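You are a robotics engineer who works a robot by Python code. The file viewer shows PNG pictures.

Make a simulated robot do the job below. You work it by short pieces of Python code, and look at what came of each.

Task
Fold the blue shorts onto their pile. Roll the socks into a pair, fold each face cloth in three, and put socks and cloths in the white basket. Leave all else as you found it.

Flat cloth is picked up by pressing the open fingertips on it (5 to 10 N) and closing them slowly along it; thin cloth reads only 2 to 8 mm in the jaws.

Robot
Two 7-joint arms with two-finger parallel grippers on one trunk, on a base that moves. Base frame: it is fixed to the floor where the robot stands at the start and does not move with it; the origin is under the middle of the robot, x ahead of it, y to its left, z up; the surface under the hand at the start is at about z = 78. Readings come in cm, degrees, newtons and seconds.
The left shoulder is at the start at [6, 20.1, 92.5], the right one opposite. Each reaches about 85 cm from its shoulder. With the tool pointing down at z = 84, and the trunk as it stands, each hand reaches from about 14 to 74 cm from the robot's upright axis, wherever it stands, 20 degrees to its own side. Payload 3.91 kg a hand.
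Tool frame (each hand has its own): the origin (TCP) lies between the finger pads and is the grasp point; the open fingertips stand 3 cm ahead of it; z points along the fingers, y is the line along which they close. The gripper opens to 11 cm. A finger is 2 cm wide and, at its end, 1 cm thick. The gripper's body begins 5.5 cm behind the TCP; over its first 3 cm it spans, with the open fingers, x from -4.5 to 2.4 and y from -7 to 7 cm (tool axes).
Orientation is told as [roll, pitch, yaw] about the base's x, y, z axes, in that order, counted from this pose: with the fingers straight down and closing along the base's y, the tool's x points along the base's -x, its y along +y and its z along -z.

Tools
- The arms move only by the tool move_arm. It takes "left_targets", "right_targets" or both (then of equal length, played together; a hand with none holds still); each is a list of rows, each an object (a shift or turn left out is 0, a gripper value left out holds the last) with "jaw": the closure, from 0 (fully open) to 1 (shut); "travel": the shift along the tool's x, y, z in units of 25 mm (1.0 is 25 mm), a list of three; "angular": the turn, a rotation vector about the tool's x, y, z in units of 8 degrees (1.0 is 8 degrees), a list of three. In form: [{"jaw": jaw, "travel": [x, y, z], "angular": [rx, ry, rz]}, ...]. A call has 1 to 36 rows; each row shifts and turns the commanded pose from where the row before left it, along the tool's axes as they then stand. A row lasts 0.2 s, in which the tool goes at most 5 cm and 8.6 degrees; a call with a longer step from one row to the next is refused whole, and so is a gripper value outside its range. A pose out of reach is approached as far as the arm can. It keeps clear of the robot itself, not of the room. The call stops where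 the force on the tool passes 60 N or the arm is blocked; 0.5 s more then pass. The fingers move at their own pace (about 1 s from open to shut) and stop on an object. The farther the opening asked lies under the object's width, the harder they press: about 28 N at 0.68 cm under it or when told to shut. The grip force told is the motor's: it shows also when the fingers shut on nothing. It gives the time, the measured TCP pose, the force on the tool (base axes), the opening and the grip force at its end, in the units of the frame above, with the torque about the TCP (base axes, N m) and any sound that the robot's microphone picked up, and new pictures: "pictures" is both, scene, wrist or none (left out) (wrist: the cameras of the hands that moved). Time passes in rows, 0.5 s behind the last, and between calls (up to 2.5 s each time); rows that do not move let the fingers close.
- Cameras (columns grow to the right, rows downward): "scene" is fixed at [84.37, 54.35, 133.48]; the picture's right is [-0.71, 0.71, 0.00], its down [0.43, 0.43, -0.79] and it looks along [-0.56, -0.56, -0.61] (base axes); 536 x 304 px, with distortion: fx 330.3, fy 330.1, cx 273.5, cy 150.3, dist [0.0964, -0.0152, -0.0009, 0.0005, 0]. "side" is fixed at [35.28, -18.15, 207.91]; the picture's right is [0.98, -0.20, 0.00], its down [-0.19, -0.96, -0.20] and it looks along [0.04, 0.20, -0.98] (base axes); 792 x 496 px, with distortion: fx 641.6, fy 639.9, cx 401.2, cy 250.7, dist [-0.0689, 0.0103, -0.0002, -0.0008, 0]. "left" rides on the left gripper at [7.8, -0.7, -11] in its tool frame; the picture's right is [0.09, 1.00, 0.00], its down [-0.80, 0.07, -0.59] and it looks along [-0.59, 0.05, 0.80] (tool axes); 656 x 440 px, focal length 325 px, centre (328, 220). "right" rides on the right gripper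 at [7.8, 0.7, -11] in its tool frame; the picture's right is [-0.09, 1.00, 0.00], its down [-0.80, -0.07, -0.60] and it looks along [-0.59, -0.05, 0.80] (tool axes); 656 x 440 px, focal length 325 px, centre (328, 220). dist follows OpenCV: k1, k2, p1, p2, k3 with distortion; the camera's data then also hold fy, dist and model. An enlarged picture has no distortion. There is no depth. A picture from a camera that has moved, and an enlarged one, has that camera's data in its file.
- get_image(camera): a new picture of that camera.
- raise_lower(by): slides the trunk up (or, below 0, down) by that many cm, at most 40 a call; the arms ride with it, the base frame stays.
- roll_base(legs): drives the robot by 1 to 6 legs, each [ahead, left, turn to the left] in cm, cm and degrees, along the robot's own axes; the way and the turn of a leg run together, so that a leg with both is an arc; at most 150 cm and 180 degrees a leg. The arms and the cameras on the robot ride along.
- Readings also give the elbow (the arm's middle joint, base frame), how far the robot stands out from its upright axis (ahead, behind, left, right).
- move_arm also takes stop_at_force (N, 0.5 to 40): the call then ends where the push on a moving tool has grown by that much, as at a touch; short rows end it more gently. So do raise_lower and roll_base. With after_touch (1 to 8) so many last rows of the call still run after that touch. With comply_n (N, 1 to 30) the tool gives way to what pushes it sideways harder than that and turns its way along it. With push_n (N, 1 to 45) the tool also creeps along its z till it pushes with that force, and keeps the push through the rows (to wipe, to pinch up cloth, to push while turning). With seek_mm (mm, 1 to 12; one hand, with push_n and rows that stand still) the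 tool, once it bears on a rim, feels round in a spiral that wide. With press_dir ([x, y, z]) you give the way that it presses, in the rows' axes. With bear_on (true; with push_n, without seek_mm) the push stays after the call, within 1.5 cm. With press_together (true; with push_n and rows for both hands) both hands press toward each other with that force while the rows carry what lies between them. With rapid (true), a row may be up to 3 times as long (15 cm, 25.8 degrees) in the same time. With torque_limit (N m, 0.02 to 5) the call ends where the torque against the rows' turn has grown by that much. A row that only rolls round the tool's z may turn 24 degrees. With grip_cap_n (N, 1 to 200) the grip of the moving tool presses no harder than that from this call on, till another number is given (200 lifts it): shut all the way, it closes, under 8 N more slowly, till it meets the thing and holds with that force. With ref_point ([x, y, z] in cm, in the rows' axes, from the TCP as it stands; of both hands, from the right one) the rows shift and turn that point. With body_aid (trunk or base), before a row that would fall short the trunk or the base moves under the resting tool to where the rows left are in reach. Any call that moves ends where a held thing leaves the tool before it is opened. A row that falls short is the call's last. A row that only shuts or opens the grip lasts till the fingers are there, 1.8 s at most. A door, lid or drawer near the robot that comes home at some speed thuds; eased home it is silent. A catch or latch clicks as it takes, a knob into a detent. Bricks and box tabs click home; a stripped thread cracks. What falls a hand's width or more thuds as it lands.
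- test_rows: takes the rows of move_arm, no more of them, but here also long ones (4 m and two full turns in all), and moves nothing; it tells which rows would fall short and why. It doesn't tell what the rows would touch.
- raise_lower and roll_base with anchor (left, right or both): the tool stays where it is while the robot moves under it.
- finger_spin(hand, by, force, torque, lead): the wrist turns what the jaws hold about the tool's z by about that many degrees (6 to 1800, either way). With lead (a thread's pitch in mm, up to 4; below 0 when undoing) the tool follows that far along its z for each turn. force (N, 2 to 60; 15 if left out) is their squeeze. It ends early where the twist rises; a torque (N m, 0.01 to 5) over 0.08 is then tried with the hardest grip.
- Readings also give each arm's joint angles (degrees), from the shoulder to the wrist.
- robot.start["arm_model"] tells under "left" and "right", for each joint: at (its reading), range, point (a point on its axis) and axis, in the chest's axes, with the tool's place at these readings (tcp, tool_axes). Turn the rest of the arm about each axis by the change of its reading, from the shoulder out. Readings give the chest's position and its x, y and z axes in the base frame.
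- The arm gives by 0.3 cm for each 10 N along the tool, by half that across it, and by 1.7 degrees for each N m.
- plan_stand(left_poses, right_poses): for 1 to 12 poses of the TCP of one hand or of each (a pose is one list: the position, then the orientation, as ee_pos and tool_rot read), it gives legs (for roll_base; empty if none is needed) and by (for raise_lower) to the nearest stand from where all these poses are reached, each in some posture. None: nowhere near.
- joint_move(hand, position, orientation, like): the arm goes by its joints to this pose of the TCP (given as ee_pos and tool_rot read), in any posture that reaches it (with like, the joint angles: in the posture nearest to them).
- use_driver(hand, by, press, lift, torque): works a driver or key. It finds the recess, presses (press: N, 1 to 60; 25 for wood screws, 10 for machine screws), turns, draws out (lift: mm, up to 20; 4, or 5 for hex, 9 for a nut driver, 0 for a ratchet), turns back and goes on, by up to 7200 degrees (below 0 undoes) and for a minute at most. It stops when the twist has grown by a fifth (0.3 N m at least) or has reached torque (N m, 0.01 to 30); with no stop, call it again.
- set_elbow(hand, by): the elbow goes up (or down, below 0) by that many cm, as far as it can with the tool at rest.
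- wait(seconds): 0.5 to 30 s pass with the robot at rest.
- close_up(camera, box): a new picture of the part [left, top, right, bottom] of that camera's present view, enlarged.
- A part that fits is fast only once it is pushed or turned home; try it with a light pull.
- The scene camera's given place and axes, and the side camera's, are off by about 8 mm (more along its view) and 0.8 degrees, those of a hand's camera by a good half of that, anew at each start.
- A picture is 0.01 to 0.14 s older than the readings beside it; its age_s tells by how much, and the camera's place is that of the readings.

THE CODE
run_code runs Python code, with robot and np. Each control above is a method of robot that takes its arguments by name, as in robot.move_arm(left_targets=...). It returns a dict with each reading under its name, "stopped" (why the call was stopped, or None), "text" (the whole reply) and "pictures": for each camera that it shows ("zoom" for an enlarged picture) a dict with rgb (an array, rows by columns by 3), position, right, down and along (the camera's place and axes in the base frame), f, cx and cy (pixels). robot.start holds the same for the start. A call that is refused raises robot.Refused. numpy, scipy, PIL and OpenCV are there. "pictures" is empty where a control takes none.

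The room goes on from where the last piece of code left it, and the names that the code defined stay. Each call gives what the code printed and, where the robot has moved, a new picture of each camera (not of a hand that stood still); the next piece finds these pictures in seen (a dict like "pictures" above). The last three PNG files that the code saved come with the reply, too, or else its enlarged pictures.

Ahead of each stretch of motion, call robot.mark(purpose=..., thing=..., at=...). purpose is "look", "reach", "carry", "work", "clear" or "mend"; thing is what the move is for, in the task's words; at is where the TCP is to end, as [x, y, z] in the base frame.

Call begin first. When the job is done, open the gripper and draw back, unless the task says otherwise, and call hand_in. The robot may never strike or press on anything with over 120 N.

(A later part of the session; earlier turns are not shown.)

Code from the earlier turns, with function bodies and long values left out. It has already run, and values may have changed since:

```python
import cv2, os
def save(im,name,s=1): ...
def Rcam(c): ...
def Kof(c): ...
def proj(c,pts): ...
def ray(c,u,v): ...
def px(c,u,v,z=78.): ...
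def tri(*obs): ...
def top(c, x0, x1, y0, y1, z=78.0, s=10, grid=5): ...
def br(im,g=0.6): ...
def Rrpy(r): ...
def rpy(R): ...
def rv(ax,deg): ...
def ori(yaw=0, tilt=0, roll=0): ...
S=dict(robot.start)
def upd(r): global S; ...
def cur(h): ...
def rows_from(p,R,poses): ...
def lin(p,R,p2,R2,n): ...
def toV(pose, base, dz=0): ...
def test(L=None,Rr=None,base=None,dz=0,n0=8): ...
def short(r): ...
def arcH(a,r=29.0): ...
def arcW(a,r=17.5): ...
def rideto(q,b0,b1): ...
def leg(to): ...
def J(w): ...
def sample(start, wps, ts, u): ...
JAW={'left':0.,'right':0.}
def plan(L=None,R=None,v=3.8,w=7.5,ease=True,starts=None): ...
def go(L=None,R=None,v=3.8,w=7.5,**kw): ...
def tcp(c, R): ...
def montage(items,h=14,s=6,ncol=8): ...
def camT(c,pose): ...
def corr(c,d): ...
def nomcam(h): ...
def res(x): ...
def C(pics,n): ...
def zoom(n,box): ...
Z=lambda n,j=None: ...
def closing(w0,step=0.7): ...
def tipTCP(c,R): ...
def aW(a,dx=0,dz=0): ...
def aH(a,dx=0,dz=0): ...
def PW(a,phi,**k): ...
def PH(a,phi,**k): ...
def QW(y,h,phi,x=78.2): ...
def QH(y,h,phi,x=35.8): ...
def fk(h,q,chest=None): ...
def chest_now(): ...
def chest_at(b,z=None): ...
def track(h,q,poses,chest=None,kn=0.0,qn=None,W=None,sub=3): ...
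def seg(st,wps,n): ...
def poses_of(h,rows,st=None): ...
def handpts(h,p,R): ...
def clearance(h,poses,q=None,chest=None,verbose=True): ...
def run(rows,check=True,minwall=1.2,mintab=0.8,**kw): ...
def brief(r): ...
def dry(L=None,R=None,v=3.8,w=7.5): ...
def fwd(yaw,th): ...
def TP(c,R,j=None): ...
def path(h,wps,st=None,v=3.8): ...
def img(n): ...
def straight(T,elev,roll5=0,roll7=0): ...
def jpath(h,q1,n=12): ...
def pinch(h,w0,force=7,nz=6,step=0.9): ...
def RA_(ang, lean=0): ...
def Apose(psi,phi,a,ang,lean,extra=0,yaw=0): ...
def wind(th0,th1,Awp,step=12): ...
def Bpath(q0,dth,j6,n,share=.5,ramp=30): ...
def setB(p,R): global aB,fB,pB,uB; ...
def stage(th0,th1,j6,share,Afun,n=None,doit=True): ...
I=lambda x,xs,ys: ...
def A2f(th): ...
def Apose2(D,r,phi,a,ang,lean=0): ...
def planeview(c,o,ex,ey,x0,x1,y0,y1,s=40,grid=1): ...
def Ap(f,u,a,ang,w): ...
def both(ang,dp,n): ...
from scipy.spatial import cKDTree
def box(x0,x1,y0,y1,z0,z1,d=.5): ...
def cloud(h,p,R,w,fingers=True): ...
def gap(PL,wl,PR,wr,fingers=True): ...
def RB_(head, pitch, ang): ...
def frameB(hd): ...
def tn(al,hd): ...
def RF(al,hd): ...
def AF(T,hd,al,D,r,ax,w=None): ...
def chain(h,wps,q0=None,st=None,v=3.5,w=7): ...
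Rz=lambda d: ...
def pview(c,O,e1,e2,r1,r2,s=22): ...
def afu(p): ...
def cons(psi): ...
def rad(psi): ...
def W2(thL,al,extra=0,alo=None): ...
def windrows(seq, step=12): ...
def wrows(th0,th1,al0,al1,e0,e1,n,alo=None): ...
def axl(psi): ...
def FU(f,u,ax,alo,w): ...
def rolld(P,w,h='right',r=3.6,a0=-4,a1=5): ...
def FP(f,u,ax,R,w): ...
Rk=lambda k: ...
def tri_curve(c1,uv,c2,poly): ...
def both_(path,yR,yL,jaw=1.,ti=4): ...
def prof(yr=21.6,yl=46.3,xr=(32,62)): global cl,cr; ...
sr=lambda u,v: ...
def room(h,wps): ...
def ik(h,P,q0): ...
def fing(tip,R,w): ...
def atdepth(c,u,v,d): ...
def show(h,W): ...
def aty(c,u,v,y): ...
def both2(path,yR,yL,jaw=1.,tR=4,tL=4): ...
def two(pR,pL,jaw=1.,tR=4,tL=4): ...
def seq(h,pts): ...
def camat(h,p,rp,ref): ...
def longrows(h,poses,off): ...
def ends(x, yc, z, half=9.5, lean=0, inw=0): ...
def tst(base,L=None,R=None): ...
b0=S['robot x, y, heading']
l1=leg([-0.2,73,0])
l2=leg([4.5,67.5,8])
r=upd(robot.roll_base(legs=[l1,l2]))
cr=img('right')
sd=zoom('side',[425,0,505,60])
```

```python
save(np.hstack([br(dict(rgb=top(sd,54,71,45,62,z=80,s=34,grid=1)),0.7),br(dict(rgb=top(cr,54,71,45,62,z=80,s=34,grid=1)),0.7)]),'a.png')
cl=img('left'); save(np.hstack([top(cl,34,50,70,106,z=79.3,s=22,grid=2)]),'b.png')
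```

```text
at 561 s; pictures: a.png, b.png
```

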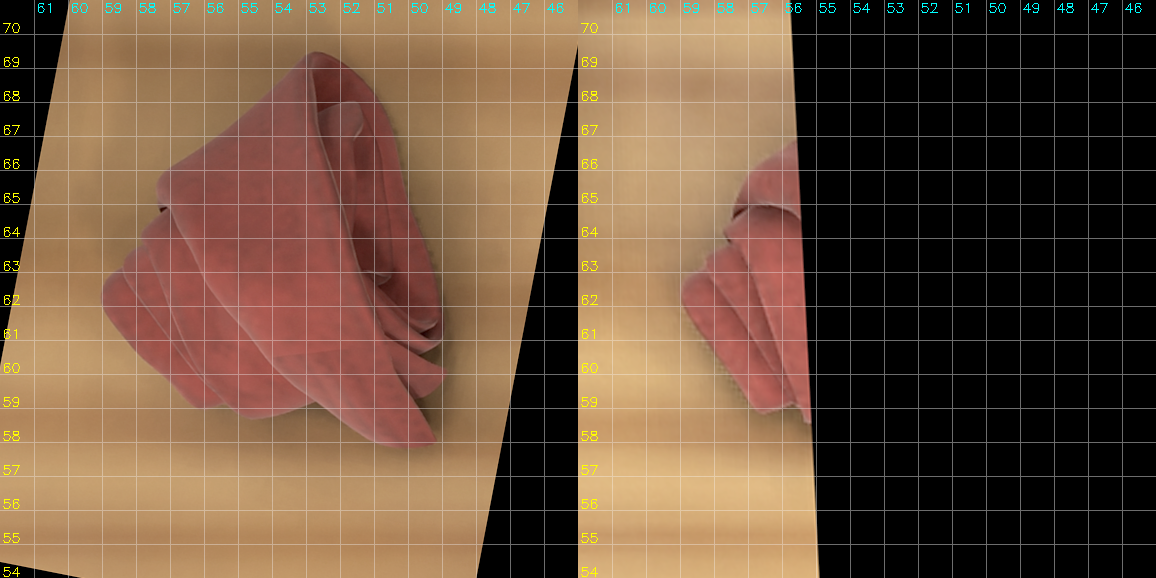

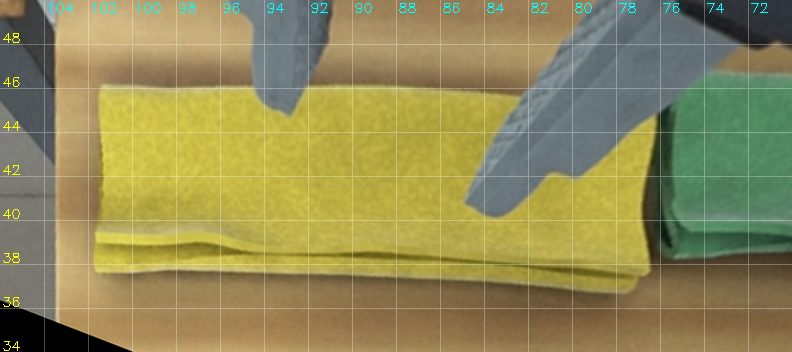

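```python
Os=ori(115,36); ts=np.array([62.2,54.6,79.0])
Rw=[TP([58.5,55,89],ori(110,22),0.),TP(ts+[0,0,4.6],Os,0.)]
dry(R=Rw)
r=go(R=Rw,v=3.2)
cr=img('right'); save(br(cr,0.7),'a.png',1.5)
im=br(dict(rgb=top(cr,54,73,45,63,z=80,s=34,grid=1)),0.7)
for q in fing(ts,Os,11): cv2.polylines(im,[np.int32(np.c_[(63-q[:,1])*34,(73-q[:,0])*34])],True,(0,255,0),1)
save(im,'b.png')
```

```text
7 rows every row is in reach
  right wall 62.9 table 9.6 err 0.0 jointroom 32 q [   8.   77.   32.   42.  -19.   83. -108.] elb [ 38.9  34.9 111.3]
t 563.7 stopped None
  left [37.63, 90.57, 95.95] [0.2, 0.1, -26.4] F [-0.1, 0.1, 0.0] w 4.38 g 0.0 elb [15.0, 93.0, 138.1]
  right [63.01, 53.09, 86.11] [-0.1, -36.0, 115.1] F [0.0, 0.0, -0.2] w 10.88 g 0.1 elb [41.4, 33.2, 116.8]
   robot x, y, heading: [4.45, 66.98, 8.2]
   stops so far: 2
at 564 s; pictures: scene, right, side, a.png, b.png
```

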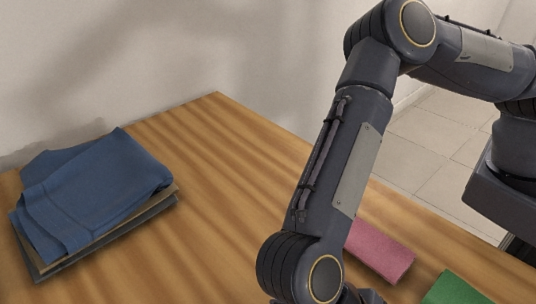

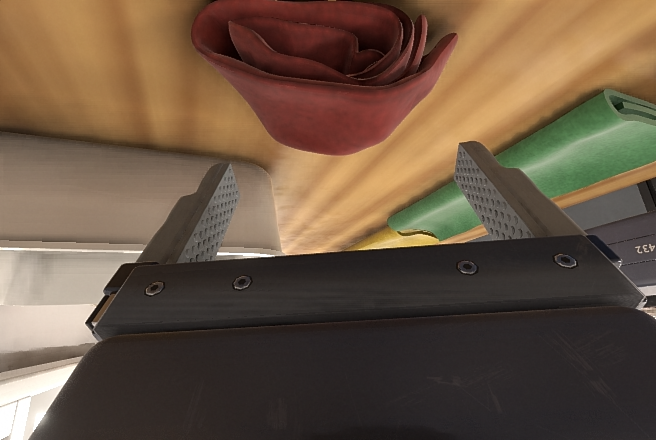

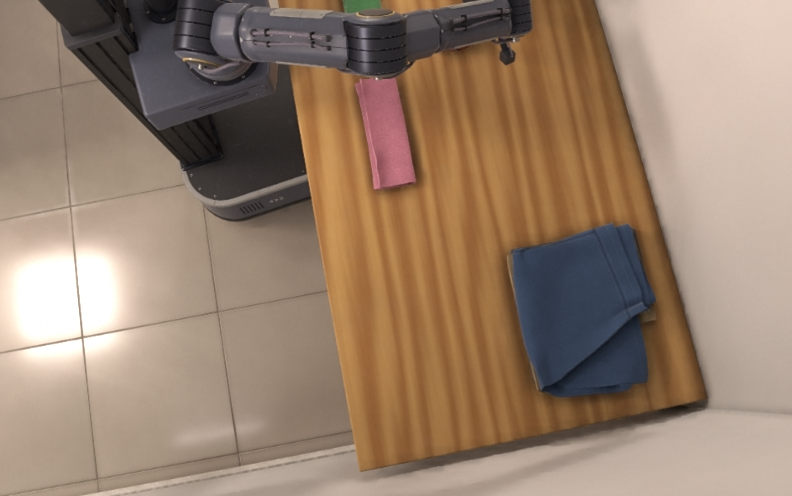

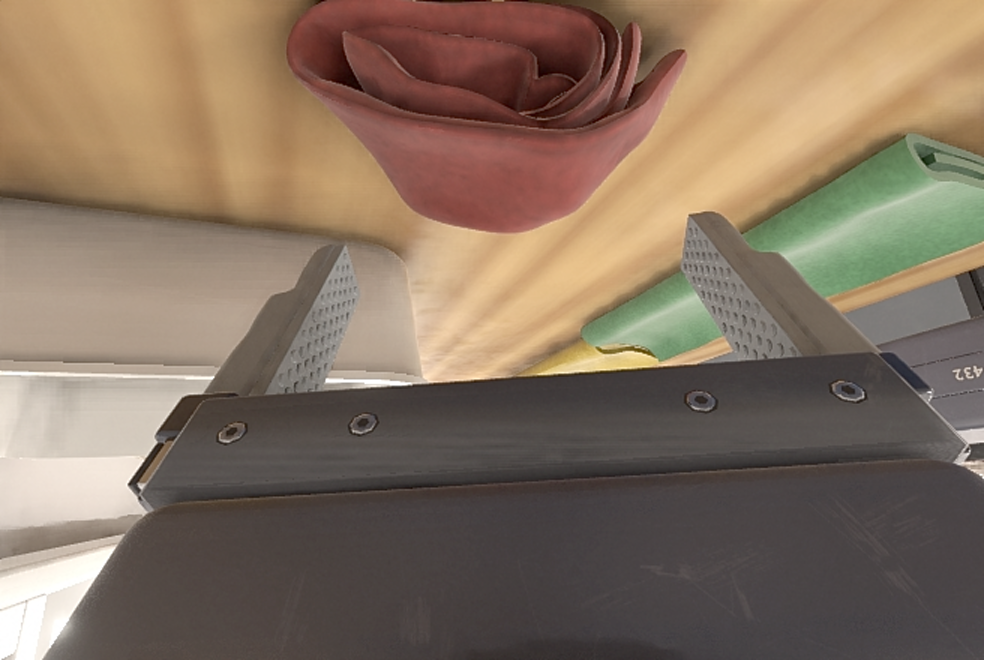

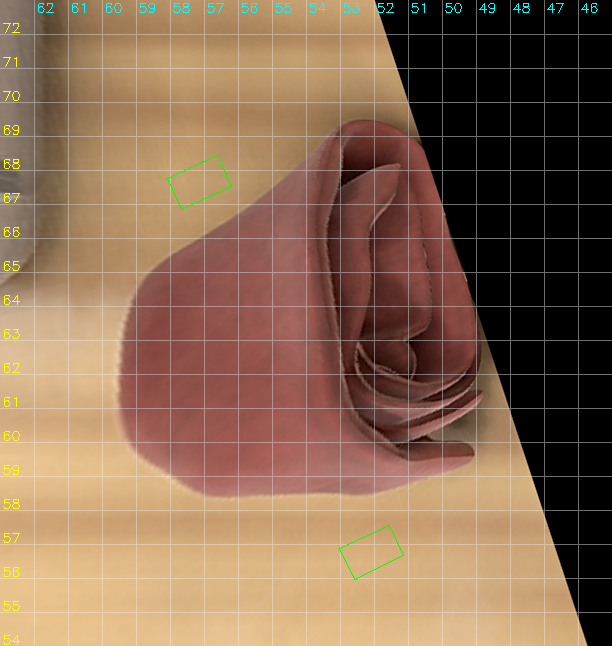

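```python
ts=np.array([62.35,54.5,79.0])
rows=plan(R=[TP(ts,Os,0.)],v=2)['right']+[dict(travel=[0,0,0],angular=[0,0,0],jaw=J(w)) for w in (10,9,8,7,6.2)]+Z(1)
r=run({'right':rows},mintab=0.1)
cr=img('right'); save(br(cr,0.65),'a.png',1.5)
```

```text
t 569.3 stopped None
  left [37.63, 90.57, 95.94] [0.2, 0.1, -26.4] F [-0.1, 0.1, -0.1] w 4.38 g 0.0 elb [15.0, 93.0, 138.1]
  right [63.08, 52.88, 81.37] [0.3, -36.1, 114.9] F [0.4, -0.2, 0.2] w 6.19 g 0.0 elb [42.5, 33.3, 113.8]
   robot x, y, heading: [4.45, 66.98, 8.2]
   stops so far: 2
at 569 s; pictures: scene, right, side, a.png
```

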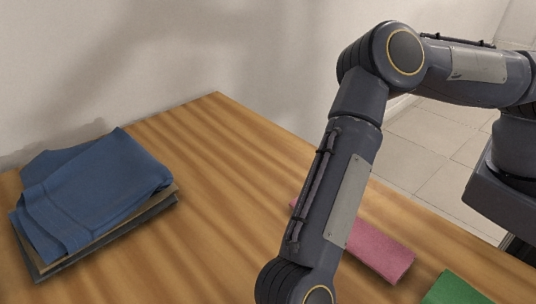

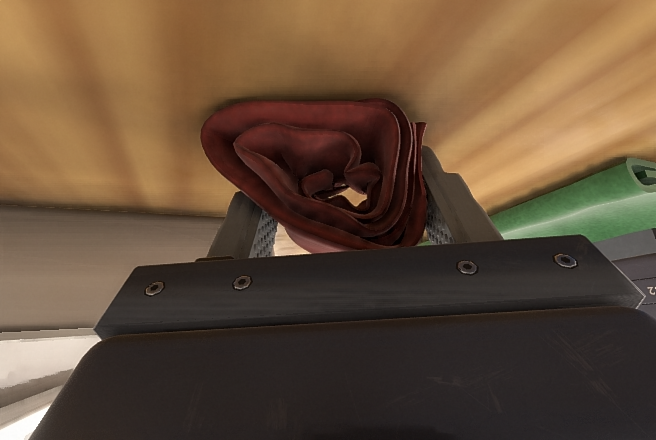

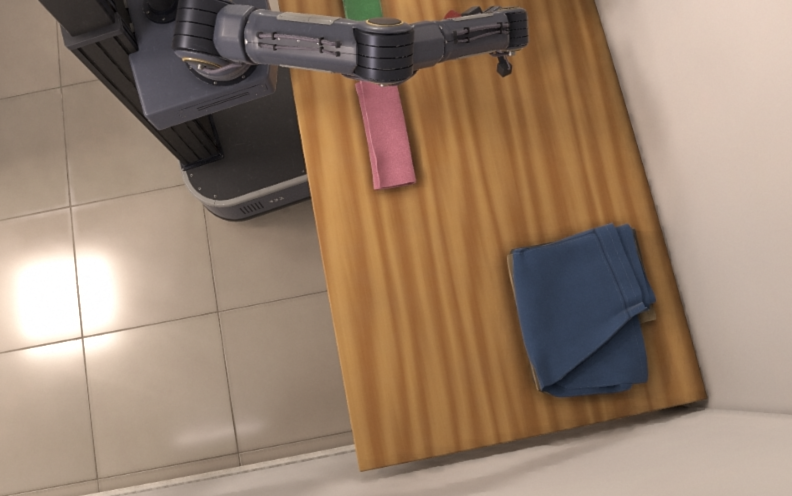

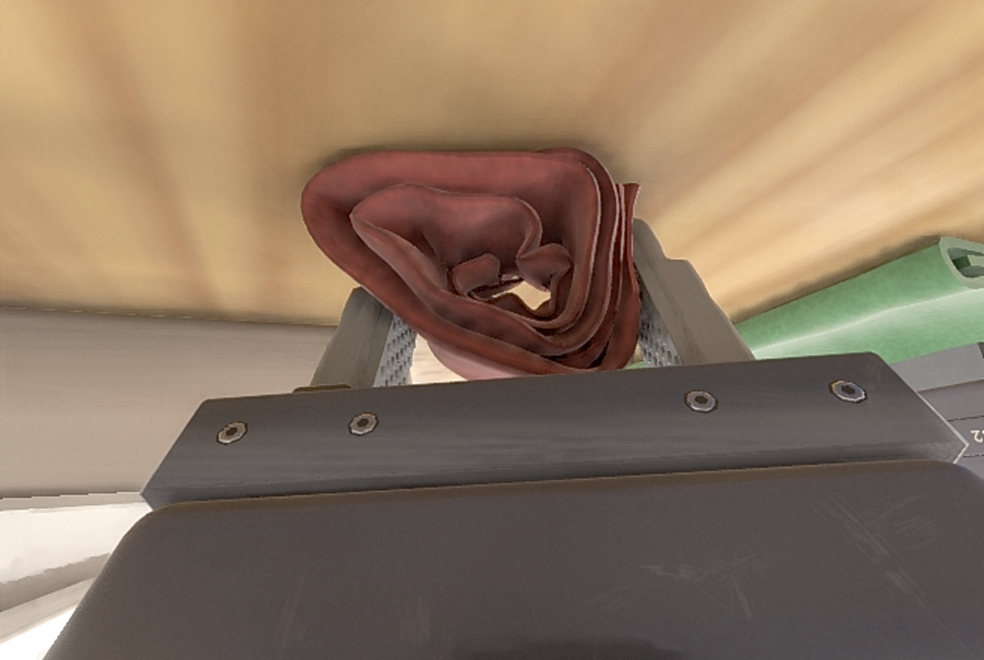

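```python
r=run({'right':[dict(travel=[0,0,0],angular=[0,0,0],jaw=J(w)) for w in (5.5,4.8,4.2)]+Z(1)},mintab=0.1)
cr=img('right'); save(br(cr,0.65),'a.png',1.5)
```

```text
t 571.5 stopped None
  left [37.62, 90.57, 95.94] [0.2, 0.1, -26.4] F [-0.1, 0.1, -0.1] w 4.38 g 0.0 elb [15.0, 93.0, 138.1]
  right [63.1, 52.85, 81.39] [0.1, -36.2, 115.1] F [-0.2, -0.2, 0.6] w 4.17 g 0.2 elb [42.5, 33.3, 113.8]
   robot x, y, heading: [4.45, 66.98, 8.2]
   stops so far: 2
at 572 s; pictures: scene, right, side, a.png
```

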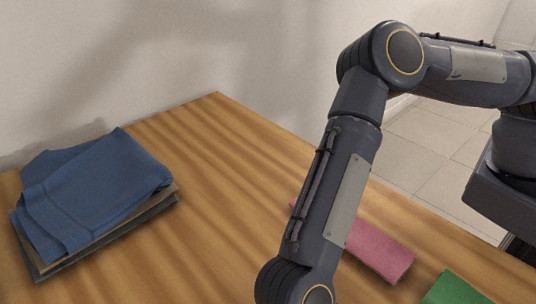

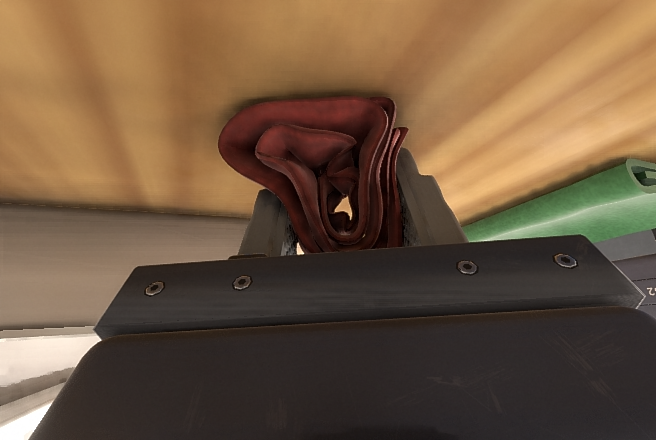

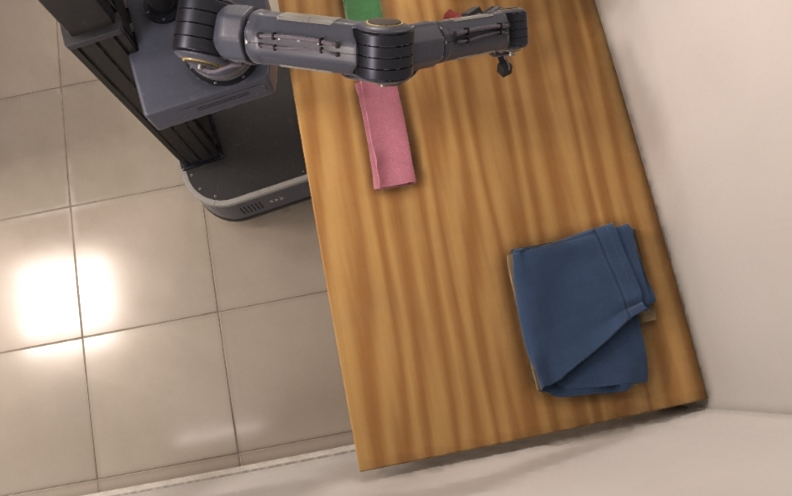

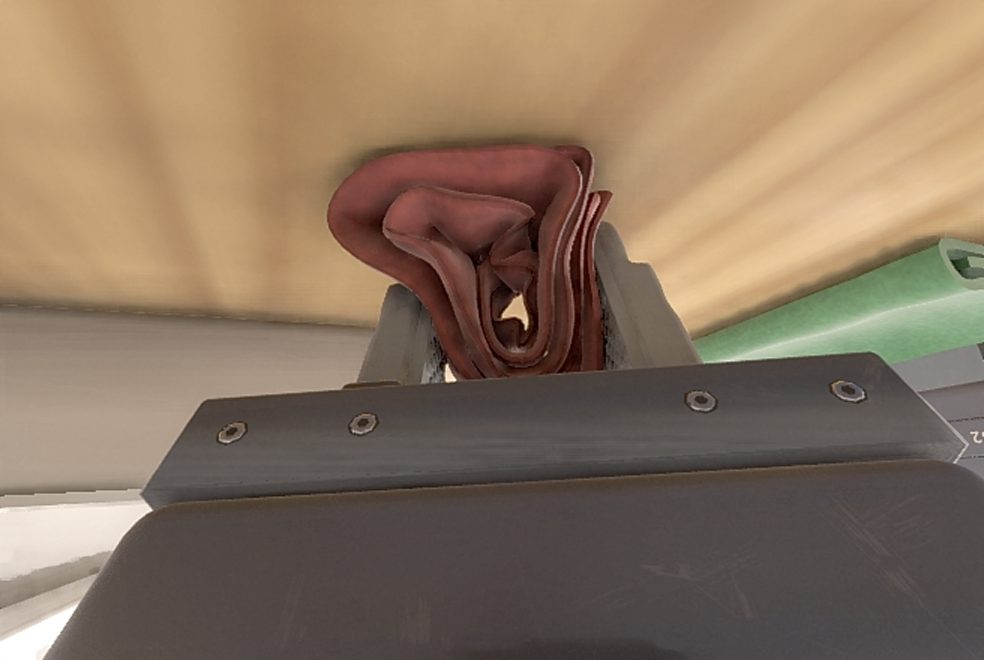

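```python
robot.mark(purpose='carry',thing='socks',at=[85,74,82.5])
rows=[dict(travel=[0,0,0],angular=[0,0,0],jaw=J(w)) for w in (3.7,3.2)]+Z(1)
rows+=plan(R=[TP(ts+[0,-0.3,4],Os,J(3.2))],v=1.6)['right']
r=run({'right':rows},mintab=0.1)
cr=img('right'); save(br(cr,0.65),'a.png',1.5)
```

```text
t 574.3 stopped None
  left [37.63, 90.57, 95.95] [0.2, 0.1, -26.4] F [0.0, 0.0, 0.0] w 4.38 g 0.0 elb [15.0, 93.0, 138.1]
  right [63.03, 52.65, 85.4] [0.1, -35.8, 115.0] F [0.3, 0.0, 0.3] w 3.04 g 0.3 elb [41.5, 33.1, 116.4]
   robot x, y, heading: [4.45, 66.98, 8.2]
   stops so far: 2
at 574 s; pictures: scene, right, side, a.png
```

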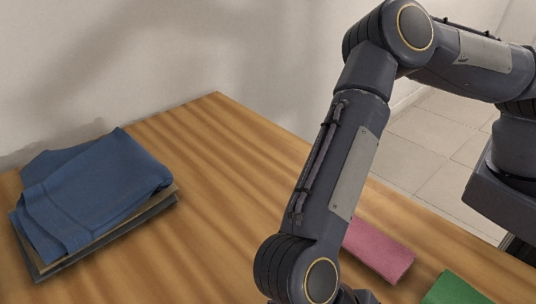

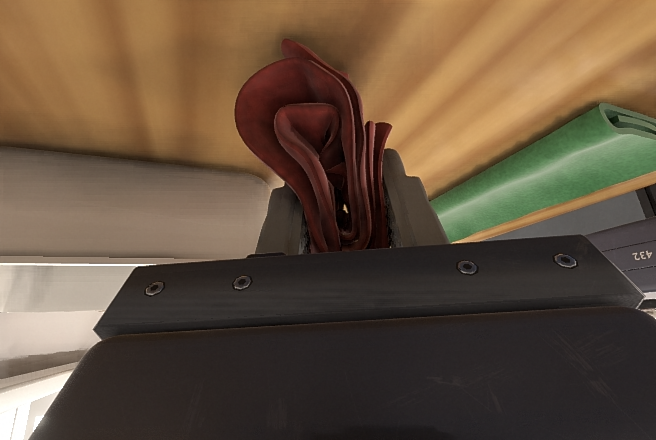

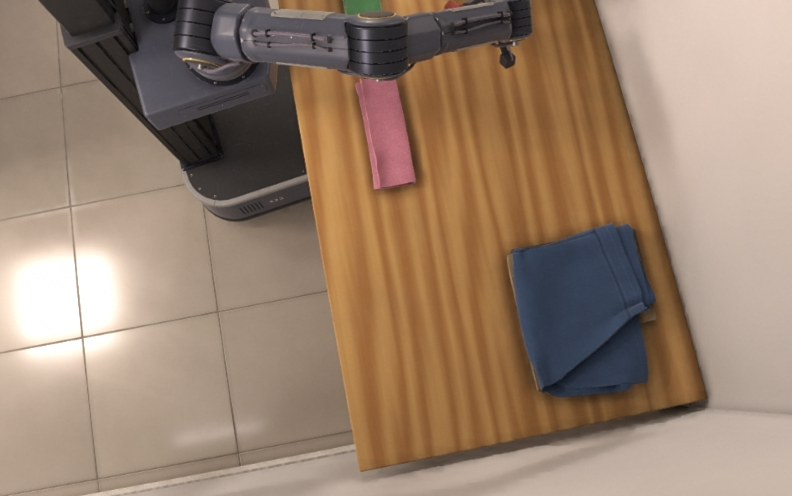

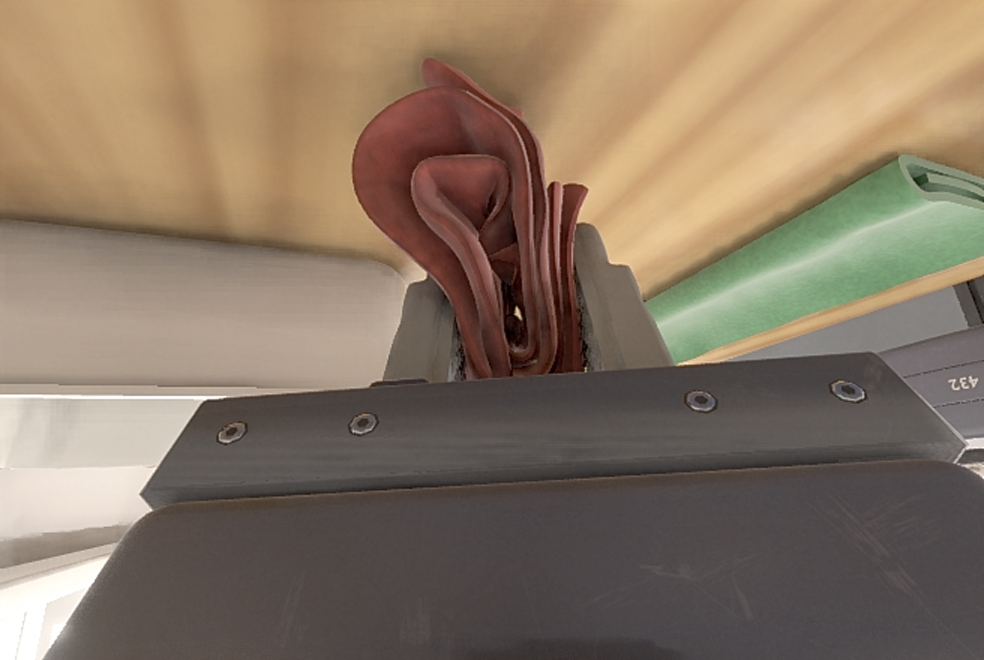

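```python
r=run({'right':Z(1,J(2.3))+Z(1)},mintab=0.1)
cr=img('right'); zr=zoom('right',[200,10,460,270]); save(br(zr,0.6),'a.png',1.5)
```

```text
t 575.3 stopped None
  left [37.62, 90.57, 95.95] [0.3, 0.1, -26.4] F [-0.1, 0.0, -0.1] w 4.38 g 0.0 elb [15.0, 93.0, 138.1]
  right [63.05, 52.59, 85.41] [0.2, -35.9, 114.6] F [0.0, 0.0, -0.4] w 2.13 g 1.5 elb [41.5, 33.1, 116.4]
   robot x, y, heading: [4.45, 66.98, 8.2]
   stops so far: 2
at 575 s; pictures: scene, right, side, a.png
```

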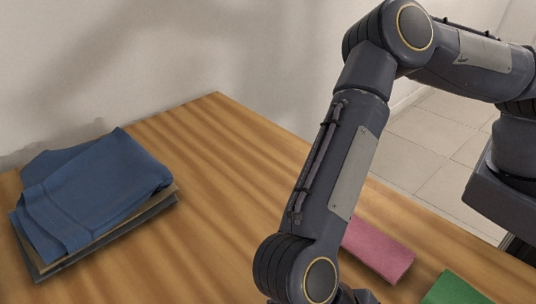

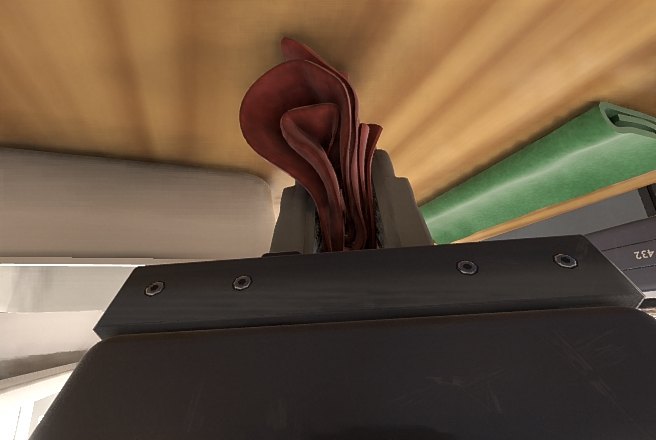

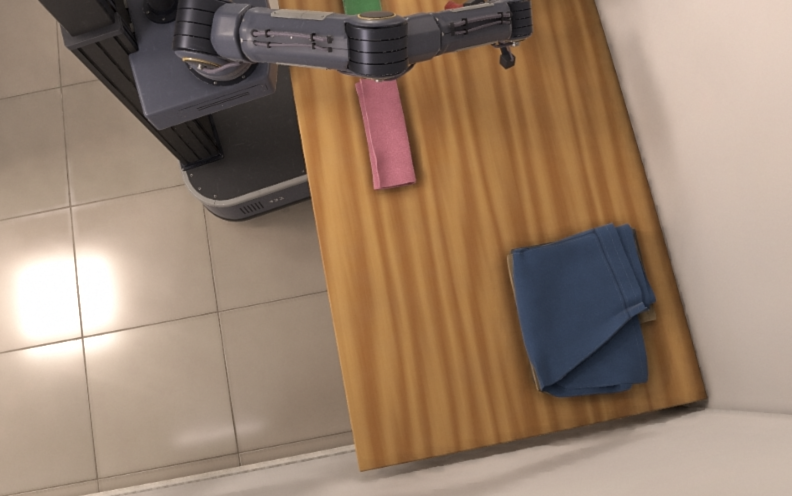

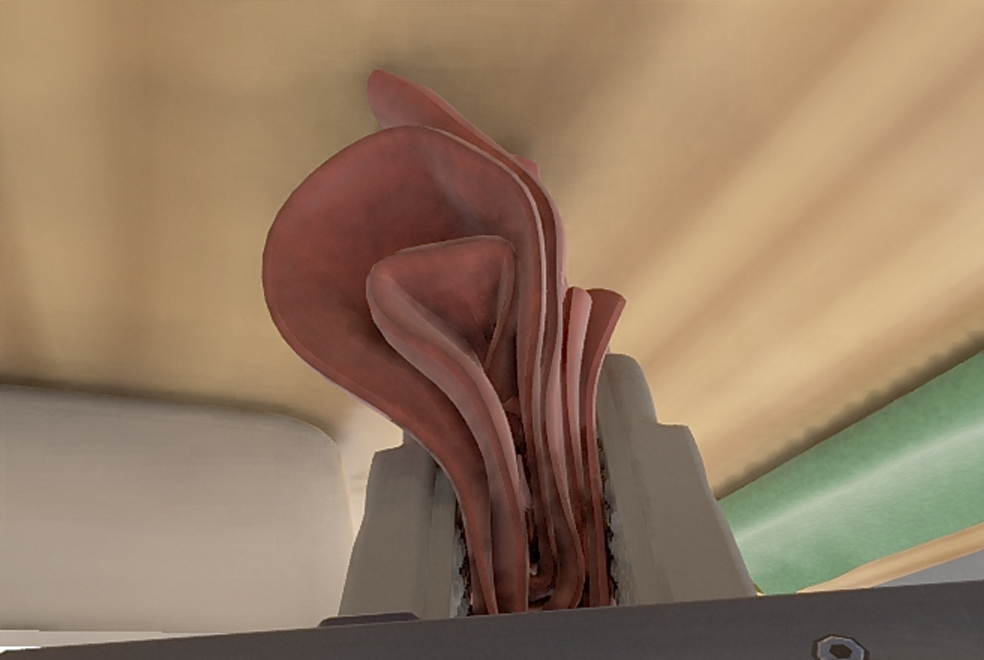

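```python
def basket_pts():
    P=[]
    for z in np.arange(78,86.1,0.5):
        ins=(86-z)/8*1.3
        for t in (0,0.8):
            x0,x1,y0,y1=62.2+ins+t,94-ins-t,64+ins+t,102.5-ins-t
            for x in np.arange(x0,x1,0.4): P+=[(x,y0,z),(x,y1,z)]
            for y in np.arange(y0,y1,0.4): P+=[(x0,y,z),(x1,y,z)]
    return np.array(P)
BT=cKDTree(basket_pts())
def bclear(h,rows,w,st=None):
    return [round(float(BT.query(cloud(h,p,R,w))[0].min()),1) for p,R in poses_of(h,rows,st)]
jw=JAW['right']; Op=ori(12,38)
Rw=[TP([63,55,92],ori(100,36),jw),TP([75,65,95],ori(55,37),jw),TP([84.5,73,91],ori(20,38),jw),TP([86.3,74.3,85],Op,jw),TP([86.3,76.2,80.0],Op,jw)]
rows=plan(R=Rw,v=3.2,w=7)['right']; print(bclear('right',rows,2.2)); dry(R=Rw,v=3.2,w=7)
print('open at end',BT.query(cloud('right',*TP([86.3,76.2,80.0],Op)[:2],9))[0].min())
```

```text
[8.2, 8.8, 10.0, 10.4, 10.3, 9.7, 8.9, 8.4, 8.4, 8.4, 8.1, 7.8, 7.5, 7.5, 7.3, 6.2, 3.8, 2.6, 2.9]
19 rows every row is in reach
  right wall 62.4 table 0.8 err 29.0 jointroom 0 q [-26. 118.  -3.   2. -17.  74.   3.] elb [36.7 60.2 95.3]
open at end 2.9089048805060203
at 575 s; pictures: scene, side
```

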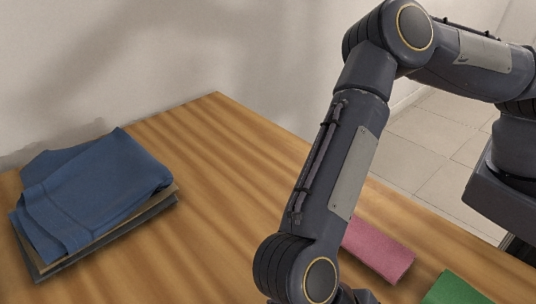

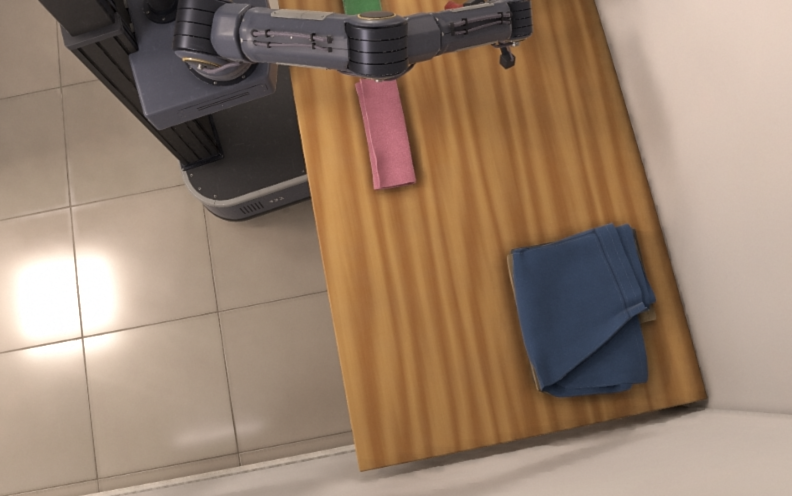

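```python
print(S['chest axes'])
for h in('left','right'):
    f=fk(h,S[h+'_joint angles']); print(h,np.round(f[0],2),S[h+'_ee_pos'],np.round(f[2][3],1),S[h+'_elbow'])
```

```text
[[0.9901, 0.1405, -0.0021], [-0.1405, 0.9901, 0.0005], [0.0021, -0.0002, 1.0]]
left [42.77 80.45 96.17] [37.62, 90.57, 95.95] [ 21.7  89.  138.2] [15.0, 93.0, 138.1]
right [56.66 36.88 85.72] [63.05, 52.59, 85.41] [ 30.6  24.  116.5] [41.5, 33.1, 116.4]
at 575 s; pictures: none, as the robot has not moved
```

```python
def chest_now(): return np.array(S['chest position']),np.array(S['chest axes']).T
for h in('left','right'):
    f=fk(h,S[h+'_joint angles']); print(h,np.round(f[0],2),np.round(f[2][3],1))
dry(R=Rw,v=3.2,w=7)
r=go(R=Rw,v=3.2,w=7)
cr=img('right'); save(br(cr,0.8),'a.png',1.5)
```

```text
left [37.51 90.52 96.04] [ 15.1  92.8 138.1]
right [62.92 52.53 85.47] [ 41.6  33.  116.3]
19 rows every row is in reach
  right wall 61.5 table 5.4 err 0.0 jointroom 13 q [-15.  94. -23.  15.  -7.  39.  17.] elb [ 44.3  61.5 106.2]
t 580.2 stopped None
  left [37.61, 90.66, 95.93] [0.2, 0.1, -26.4] F [-0.1, 0.2, -0.1] w 4.38 g 0.0 elb [14.9, 93.0, 138.1]
  right [84.52, 75.88, 82.42] [0.0, -38.1, 12.2] F [-0.5, -0.7, 0.4] w 2.13 g 1.6 elb [44.2, 61.5, 107.0]
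   robot x, y, heading: [4.45, 66.98, 8.2]
   stops so far: 2
at 580 s; pictures: scene, right, side, a.png
```

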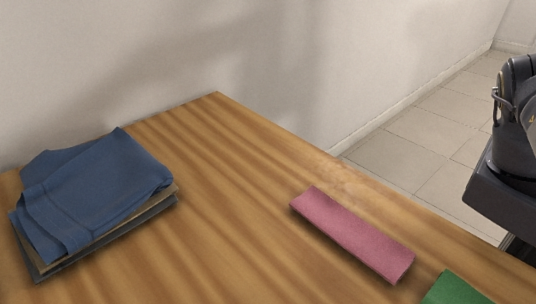

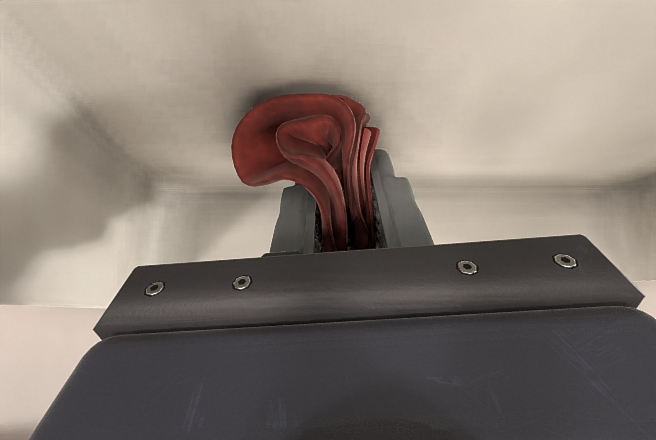

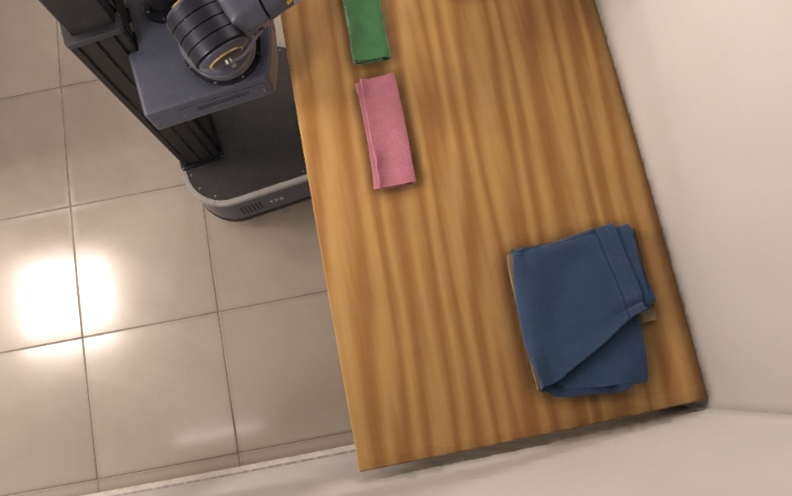

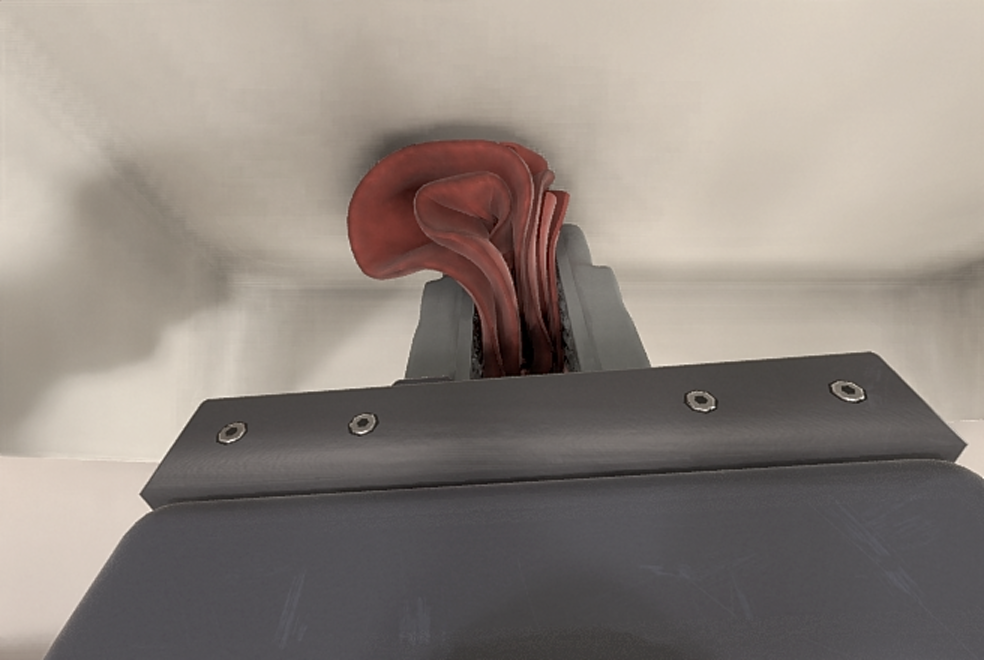

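```python
robot.mark(purpose='clear',thing='socks',at=[84.5,75,83])
tp=np.array([86.3,76.2,80.0]); yv=Op[:,1]
ps=[TP(tp-yv*s+[0,0,dz],Op,J(w)) for w,s,dz in((2.9,0.15,0.05),(3.7,0.35,0.1),(4.6,0.6,0.2),(5.5,0.85,0.3),(6.4,1.1,0.4),(7.3,1.35,0.5),(8.2,1.5,0.6))]
r=run({'right':rows_from(*cur('right'),ps)+Z(1)},mintab=0.1)
cr=img('right'); save(br(cr,0.8),'a.png',1.5)
```

```text
t 582.2 stopped None
  left [37.61, 90.66, 95.93] [0.2, 0.1, -26.4] F [0.0, 0.1, -0.1] w 4.38 g 0.1 elb [14.9, 93.0, 138.1]
  right [84.75, 74.3, 83.0] [0.1, -38.1, 11.8] F [-0.8, -0.4, -0.4] w 8.22 g 0.1 elb [44.4, 60.8, 108.5]
   robot x, y, heading: [4.45, 66.98, 8.2]
   stops so far: 2
at 582 s; pictures: scene, right, side, a.png
```

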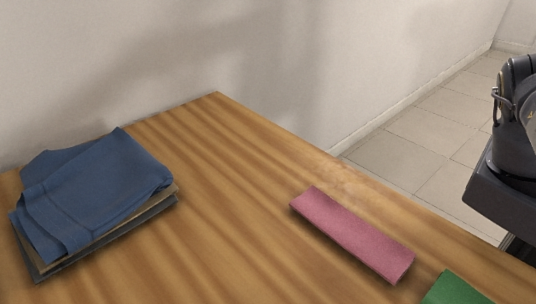

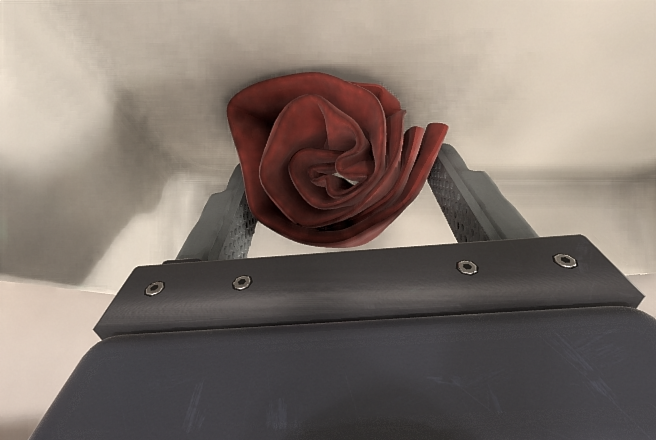

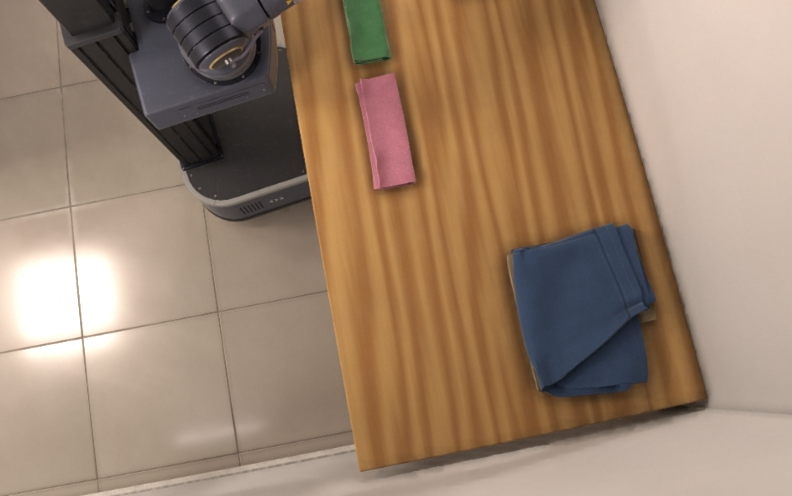

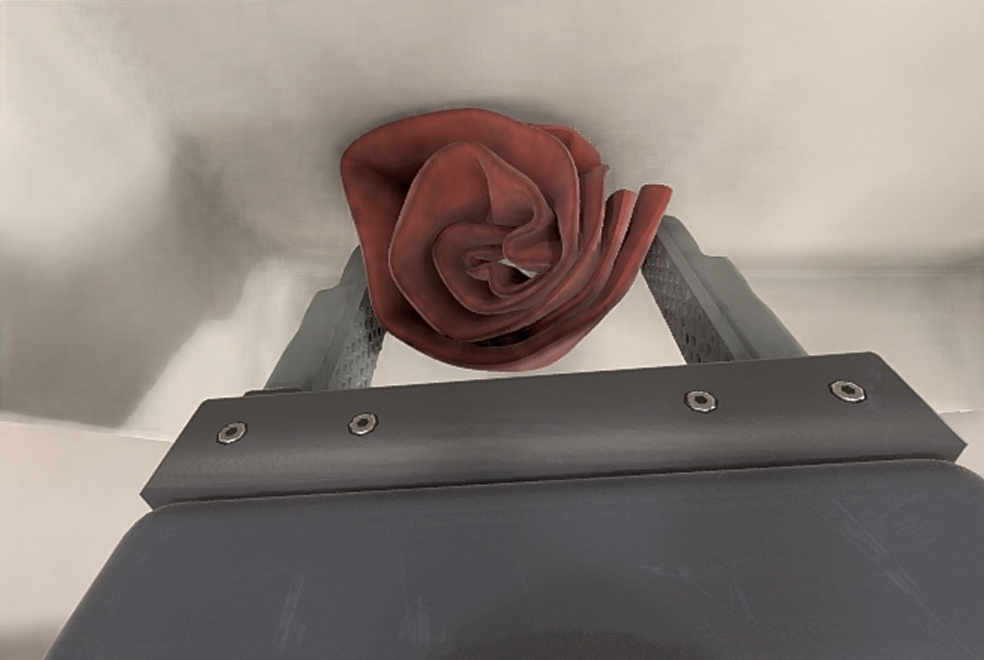

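```python
t0=tp-yv*1.5+[0,0,0.6]
ps=[TP(t0+[0,0,0.0],Op,J(9.2)),TP(t0+[0,0,0.0],Op,J(10.2)),TP(t0+[0,0,0.1],Op,J(10.8))]
Rw=[TP(t0+[-1,0,5.5],Op,J(10.8)),TP([80,76,90.5],ori(8,28),J(9))]
rows=rows_from(*cur('right'),ps)+Z(1)+plan(R=Rw,v=2.2,starts={'right':ps[-1]})['right']
print(bclear('right',rows,10.8))
r=run({'right':rows},mintab=0.1)
cr=img('right'); save(br(cr,0.8),'a.png',1.5)
```

```text
[1.6, 1.6, 1.6, 1.6, 1.9, 2.6, 2.9, 3.7, 4.6, 5.7, 6.2]
t 585.3 stopped None
  left [37.62, 90.66, 95.92] [0.2, 0.1, -26.4] F [0.0, 0.0, 0.0] w 4.38 g 0.0 elb [15.0, 93.0, 138.1]
  right [78.55, 75.8, 93.12] [-0.1, -28.0, 8.0] F [-0.2, -0.6, -0.4] w 8.96 g 0.0 elb [41.1, 61.9, 118.6]
   robot x, y, heading: [4.45, 66.98, 8.2]
   stops so far: 2
at 585 s; pictures: scene, right, side, a.png
```

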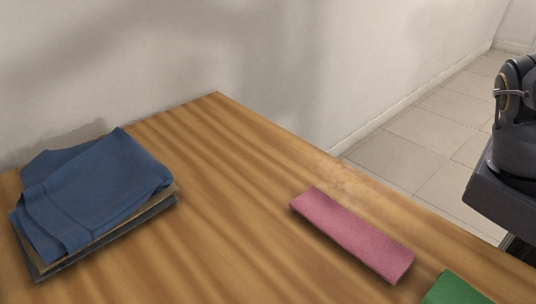

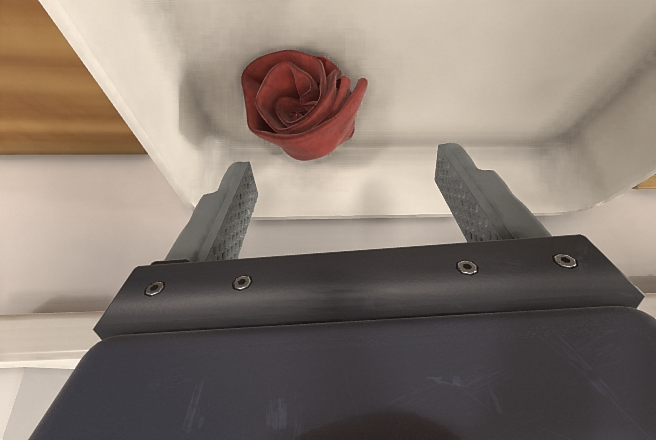

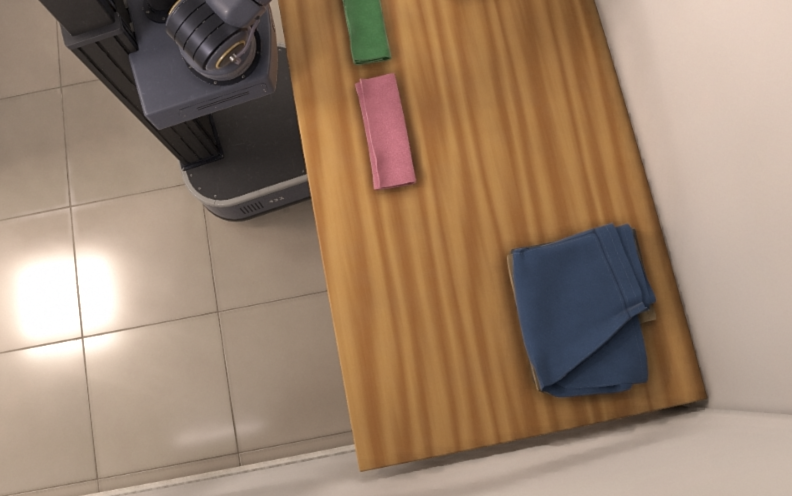

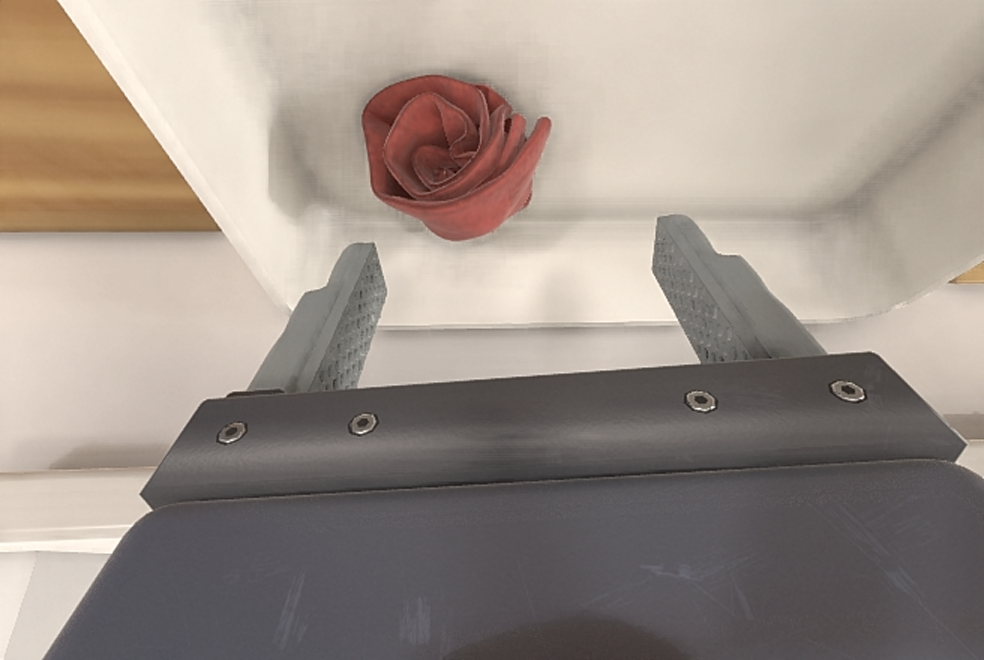

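```python
print('socks',[px(cr,u/1.5,v/1.5,z) for u,v,z in((430,76,78.6),(365,115,80),(548,120,79.5),(465,240,83))],'floor edge',px(cr,650/1.5,218/1.5,78.4),px(cr,285/1.5,200/1.5,78.4),px(cr,850/1.5,200/1.5,78.4))
def OE(h,inw,lean=0,yaw=0): return rv([0,0,1],yaw)@rv([1,0,0],-inw if h=='left' else inw)@ori(0,lean)
Lw=[TP([39.5,95.5,91],ori(-14,0),J(4.5)),TP([41.9,99.6,83],OE('left',10),J(4.6))]
Rw=[TP([60,77,91.5],ori(4,12),J(6)),TP([41.5,78.9,83],OE('right',10),J(4.6))]
Lw.insert(1,TP([41,98.4,88],OE('left',6,0,-5),J(4.6))); Rw.insert(1,TP([45,78.5,88],OE('right',7,2),J(4.8)))
rows=plan(Lw,Rw); print(bclear('right',rows['right'],9),min(gap(a,4.6,b,6) for a,b in zip(poses_of('left',rows['left']),poses_of('right',rows['right'])))); dry(Lw,Rw)
robot.mark(purpose='reach',thing='yellow face cloth',at=[41.5,78.4,81.3])
r=go(Lw,Rw)
cr=img('right'); cl=img('left')
save(np.hstack([top(cl,34,50,92,106,z=79,s=36,grid=1),top(cr,34,50,71,85,z=79,s=36,grid=1)]),'a.png')
```

```text
socks [array([82.3 , 73.01, 78.6 ]), array([83.38, 69.89, 80.  ]), array([83.93, 78.82, 79.5 ]), array([89.17, 74.62, 83.  ])] floor edge [92.91 87.47 78.4 ] [91.23 63.47 78.4 ] [ 91.  100.6  78.4]
[7.2, 7.6, 7.8, 5.6, 5.3, 5.9, 7.7, 10.7, 14.0, 16.5, 16.5, 16.5] 7.186476316561145
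12 rows every row is in reach
  left wall 99.0 table 12.2 err 0.0 jointroom 31 q [ -9.  36. -31. 109.  12.  38. -35.] elb [ 26.1  97.2 132.3]
  right wall 89.2 table 12.2 err 0.0 jointroom 39 q [-46.  52. -15. 107.   5.  28.  39.] elb [ 30.2  61.1 131.8]
t 588.9 stopped None
  left [42.0, 100.09, 86.01] [-10.0, 0.2, -0.2] F [-0.4, -0.1, -0.1] w 4.38 g 0.0 elb [25.8, 97.3, 132.3]
  right [41.62, 78.36, 85.95] [9.8, 0.0, -0.1] F [-0.1, 0.0, 0.1] w 4.72 g 0.0 elb [30.1, 60.9, 131.8]
   robot x, y, heading: [4.45, 66.98, 8.2]
   stops so far: 2
at 589 s; pictures: scene, right, left, side, a.png
```

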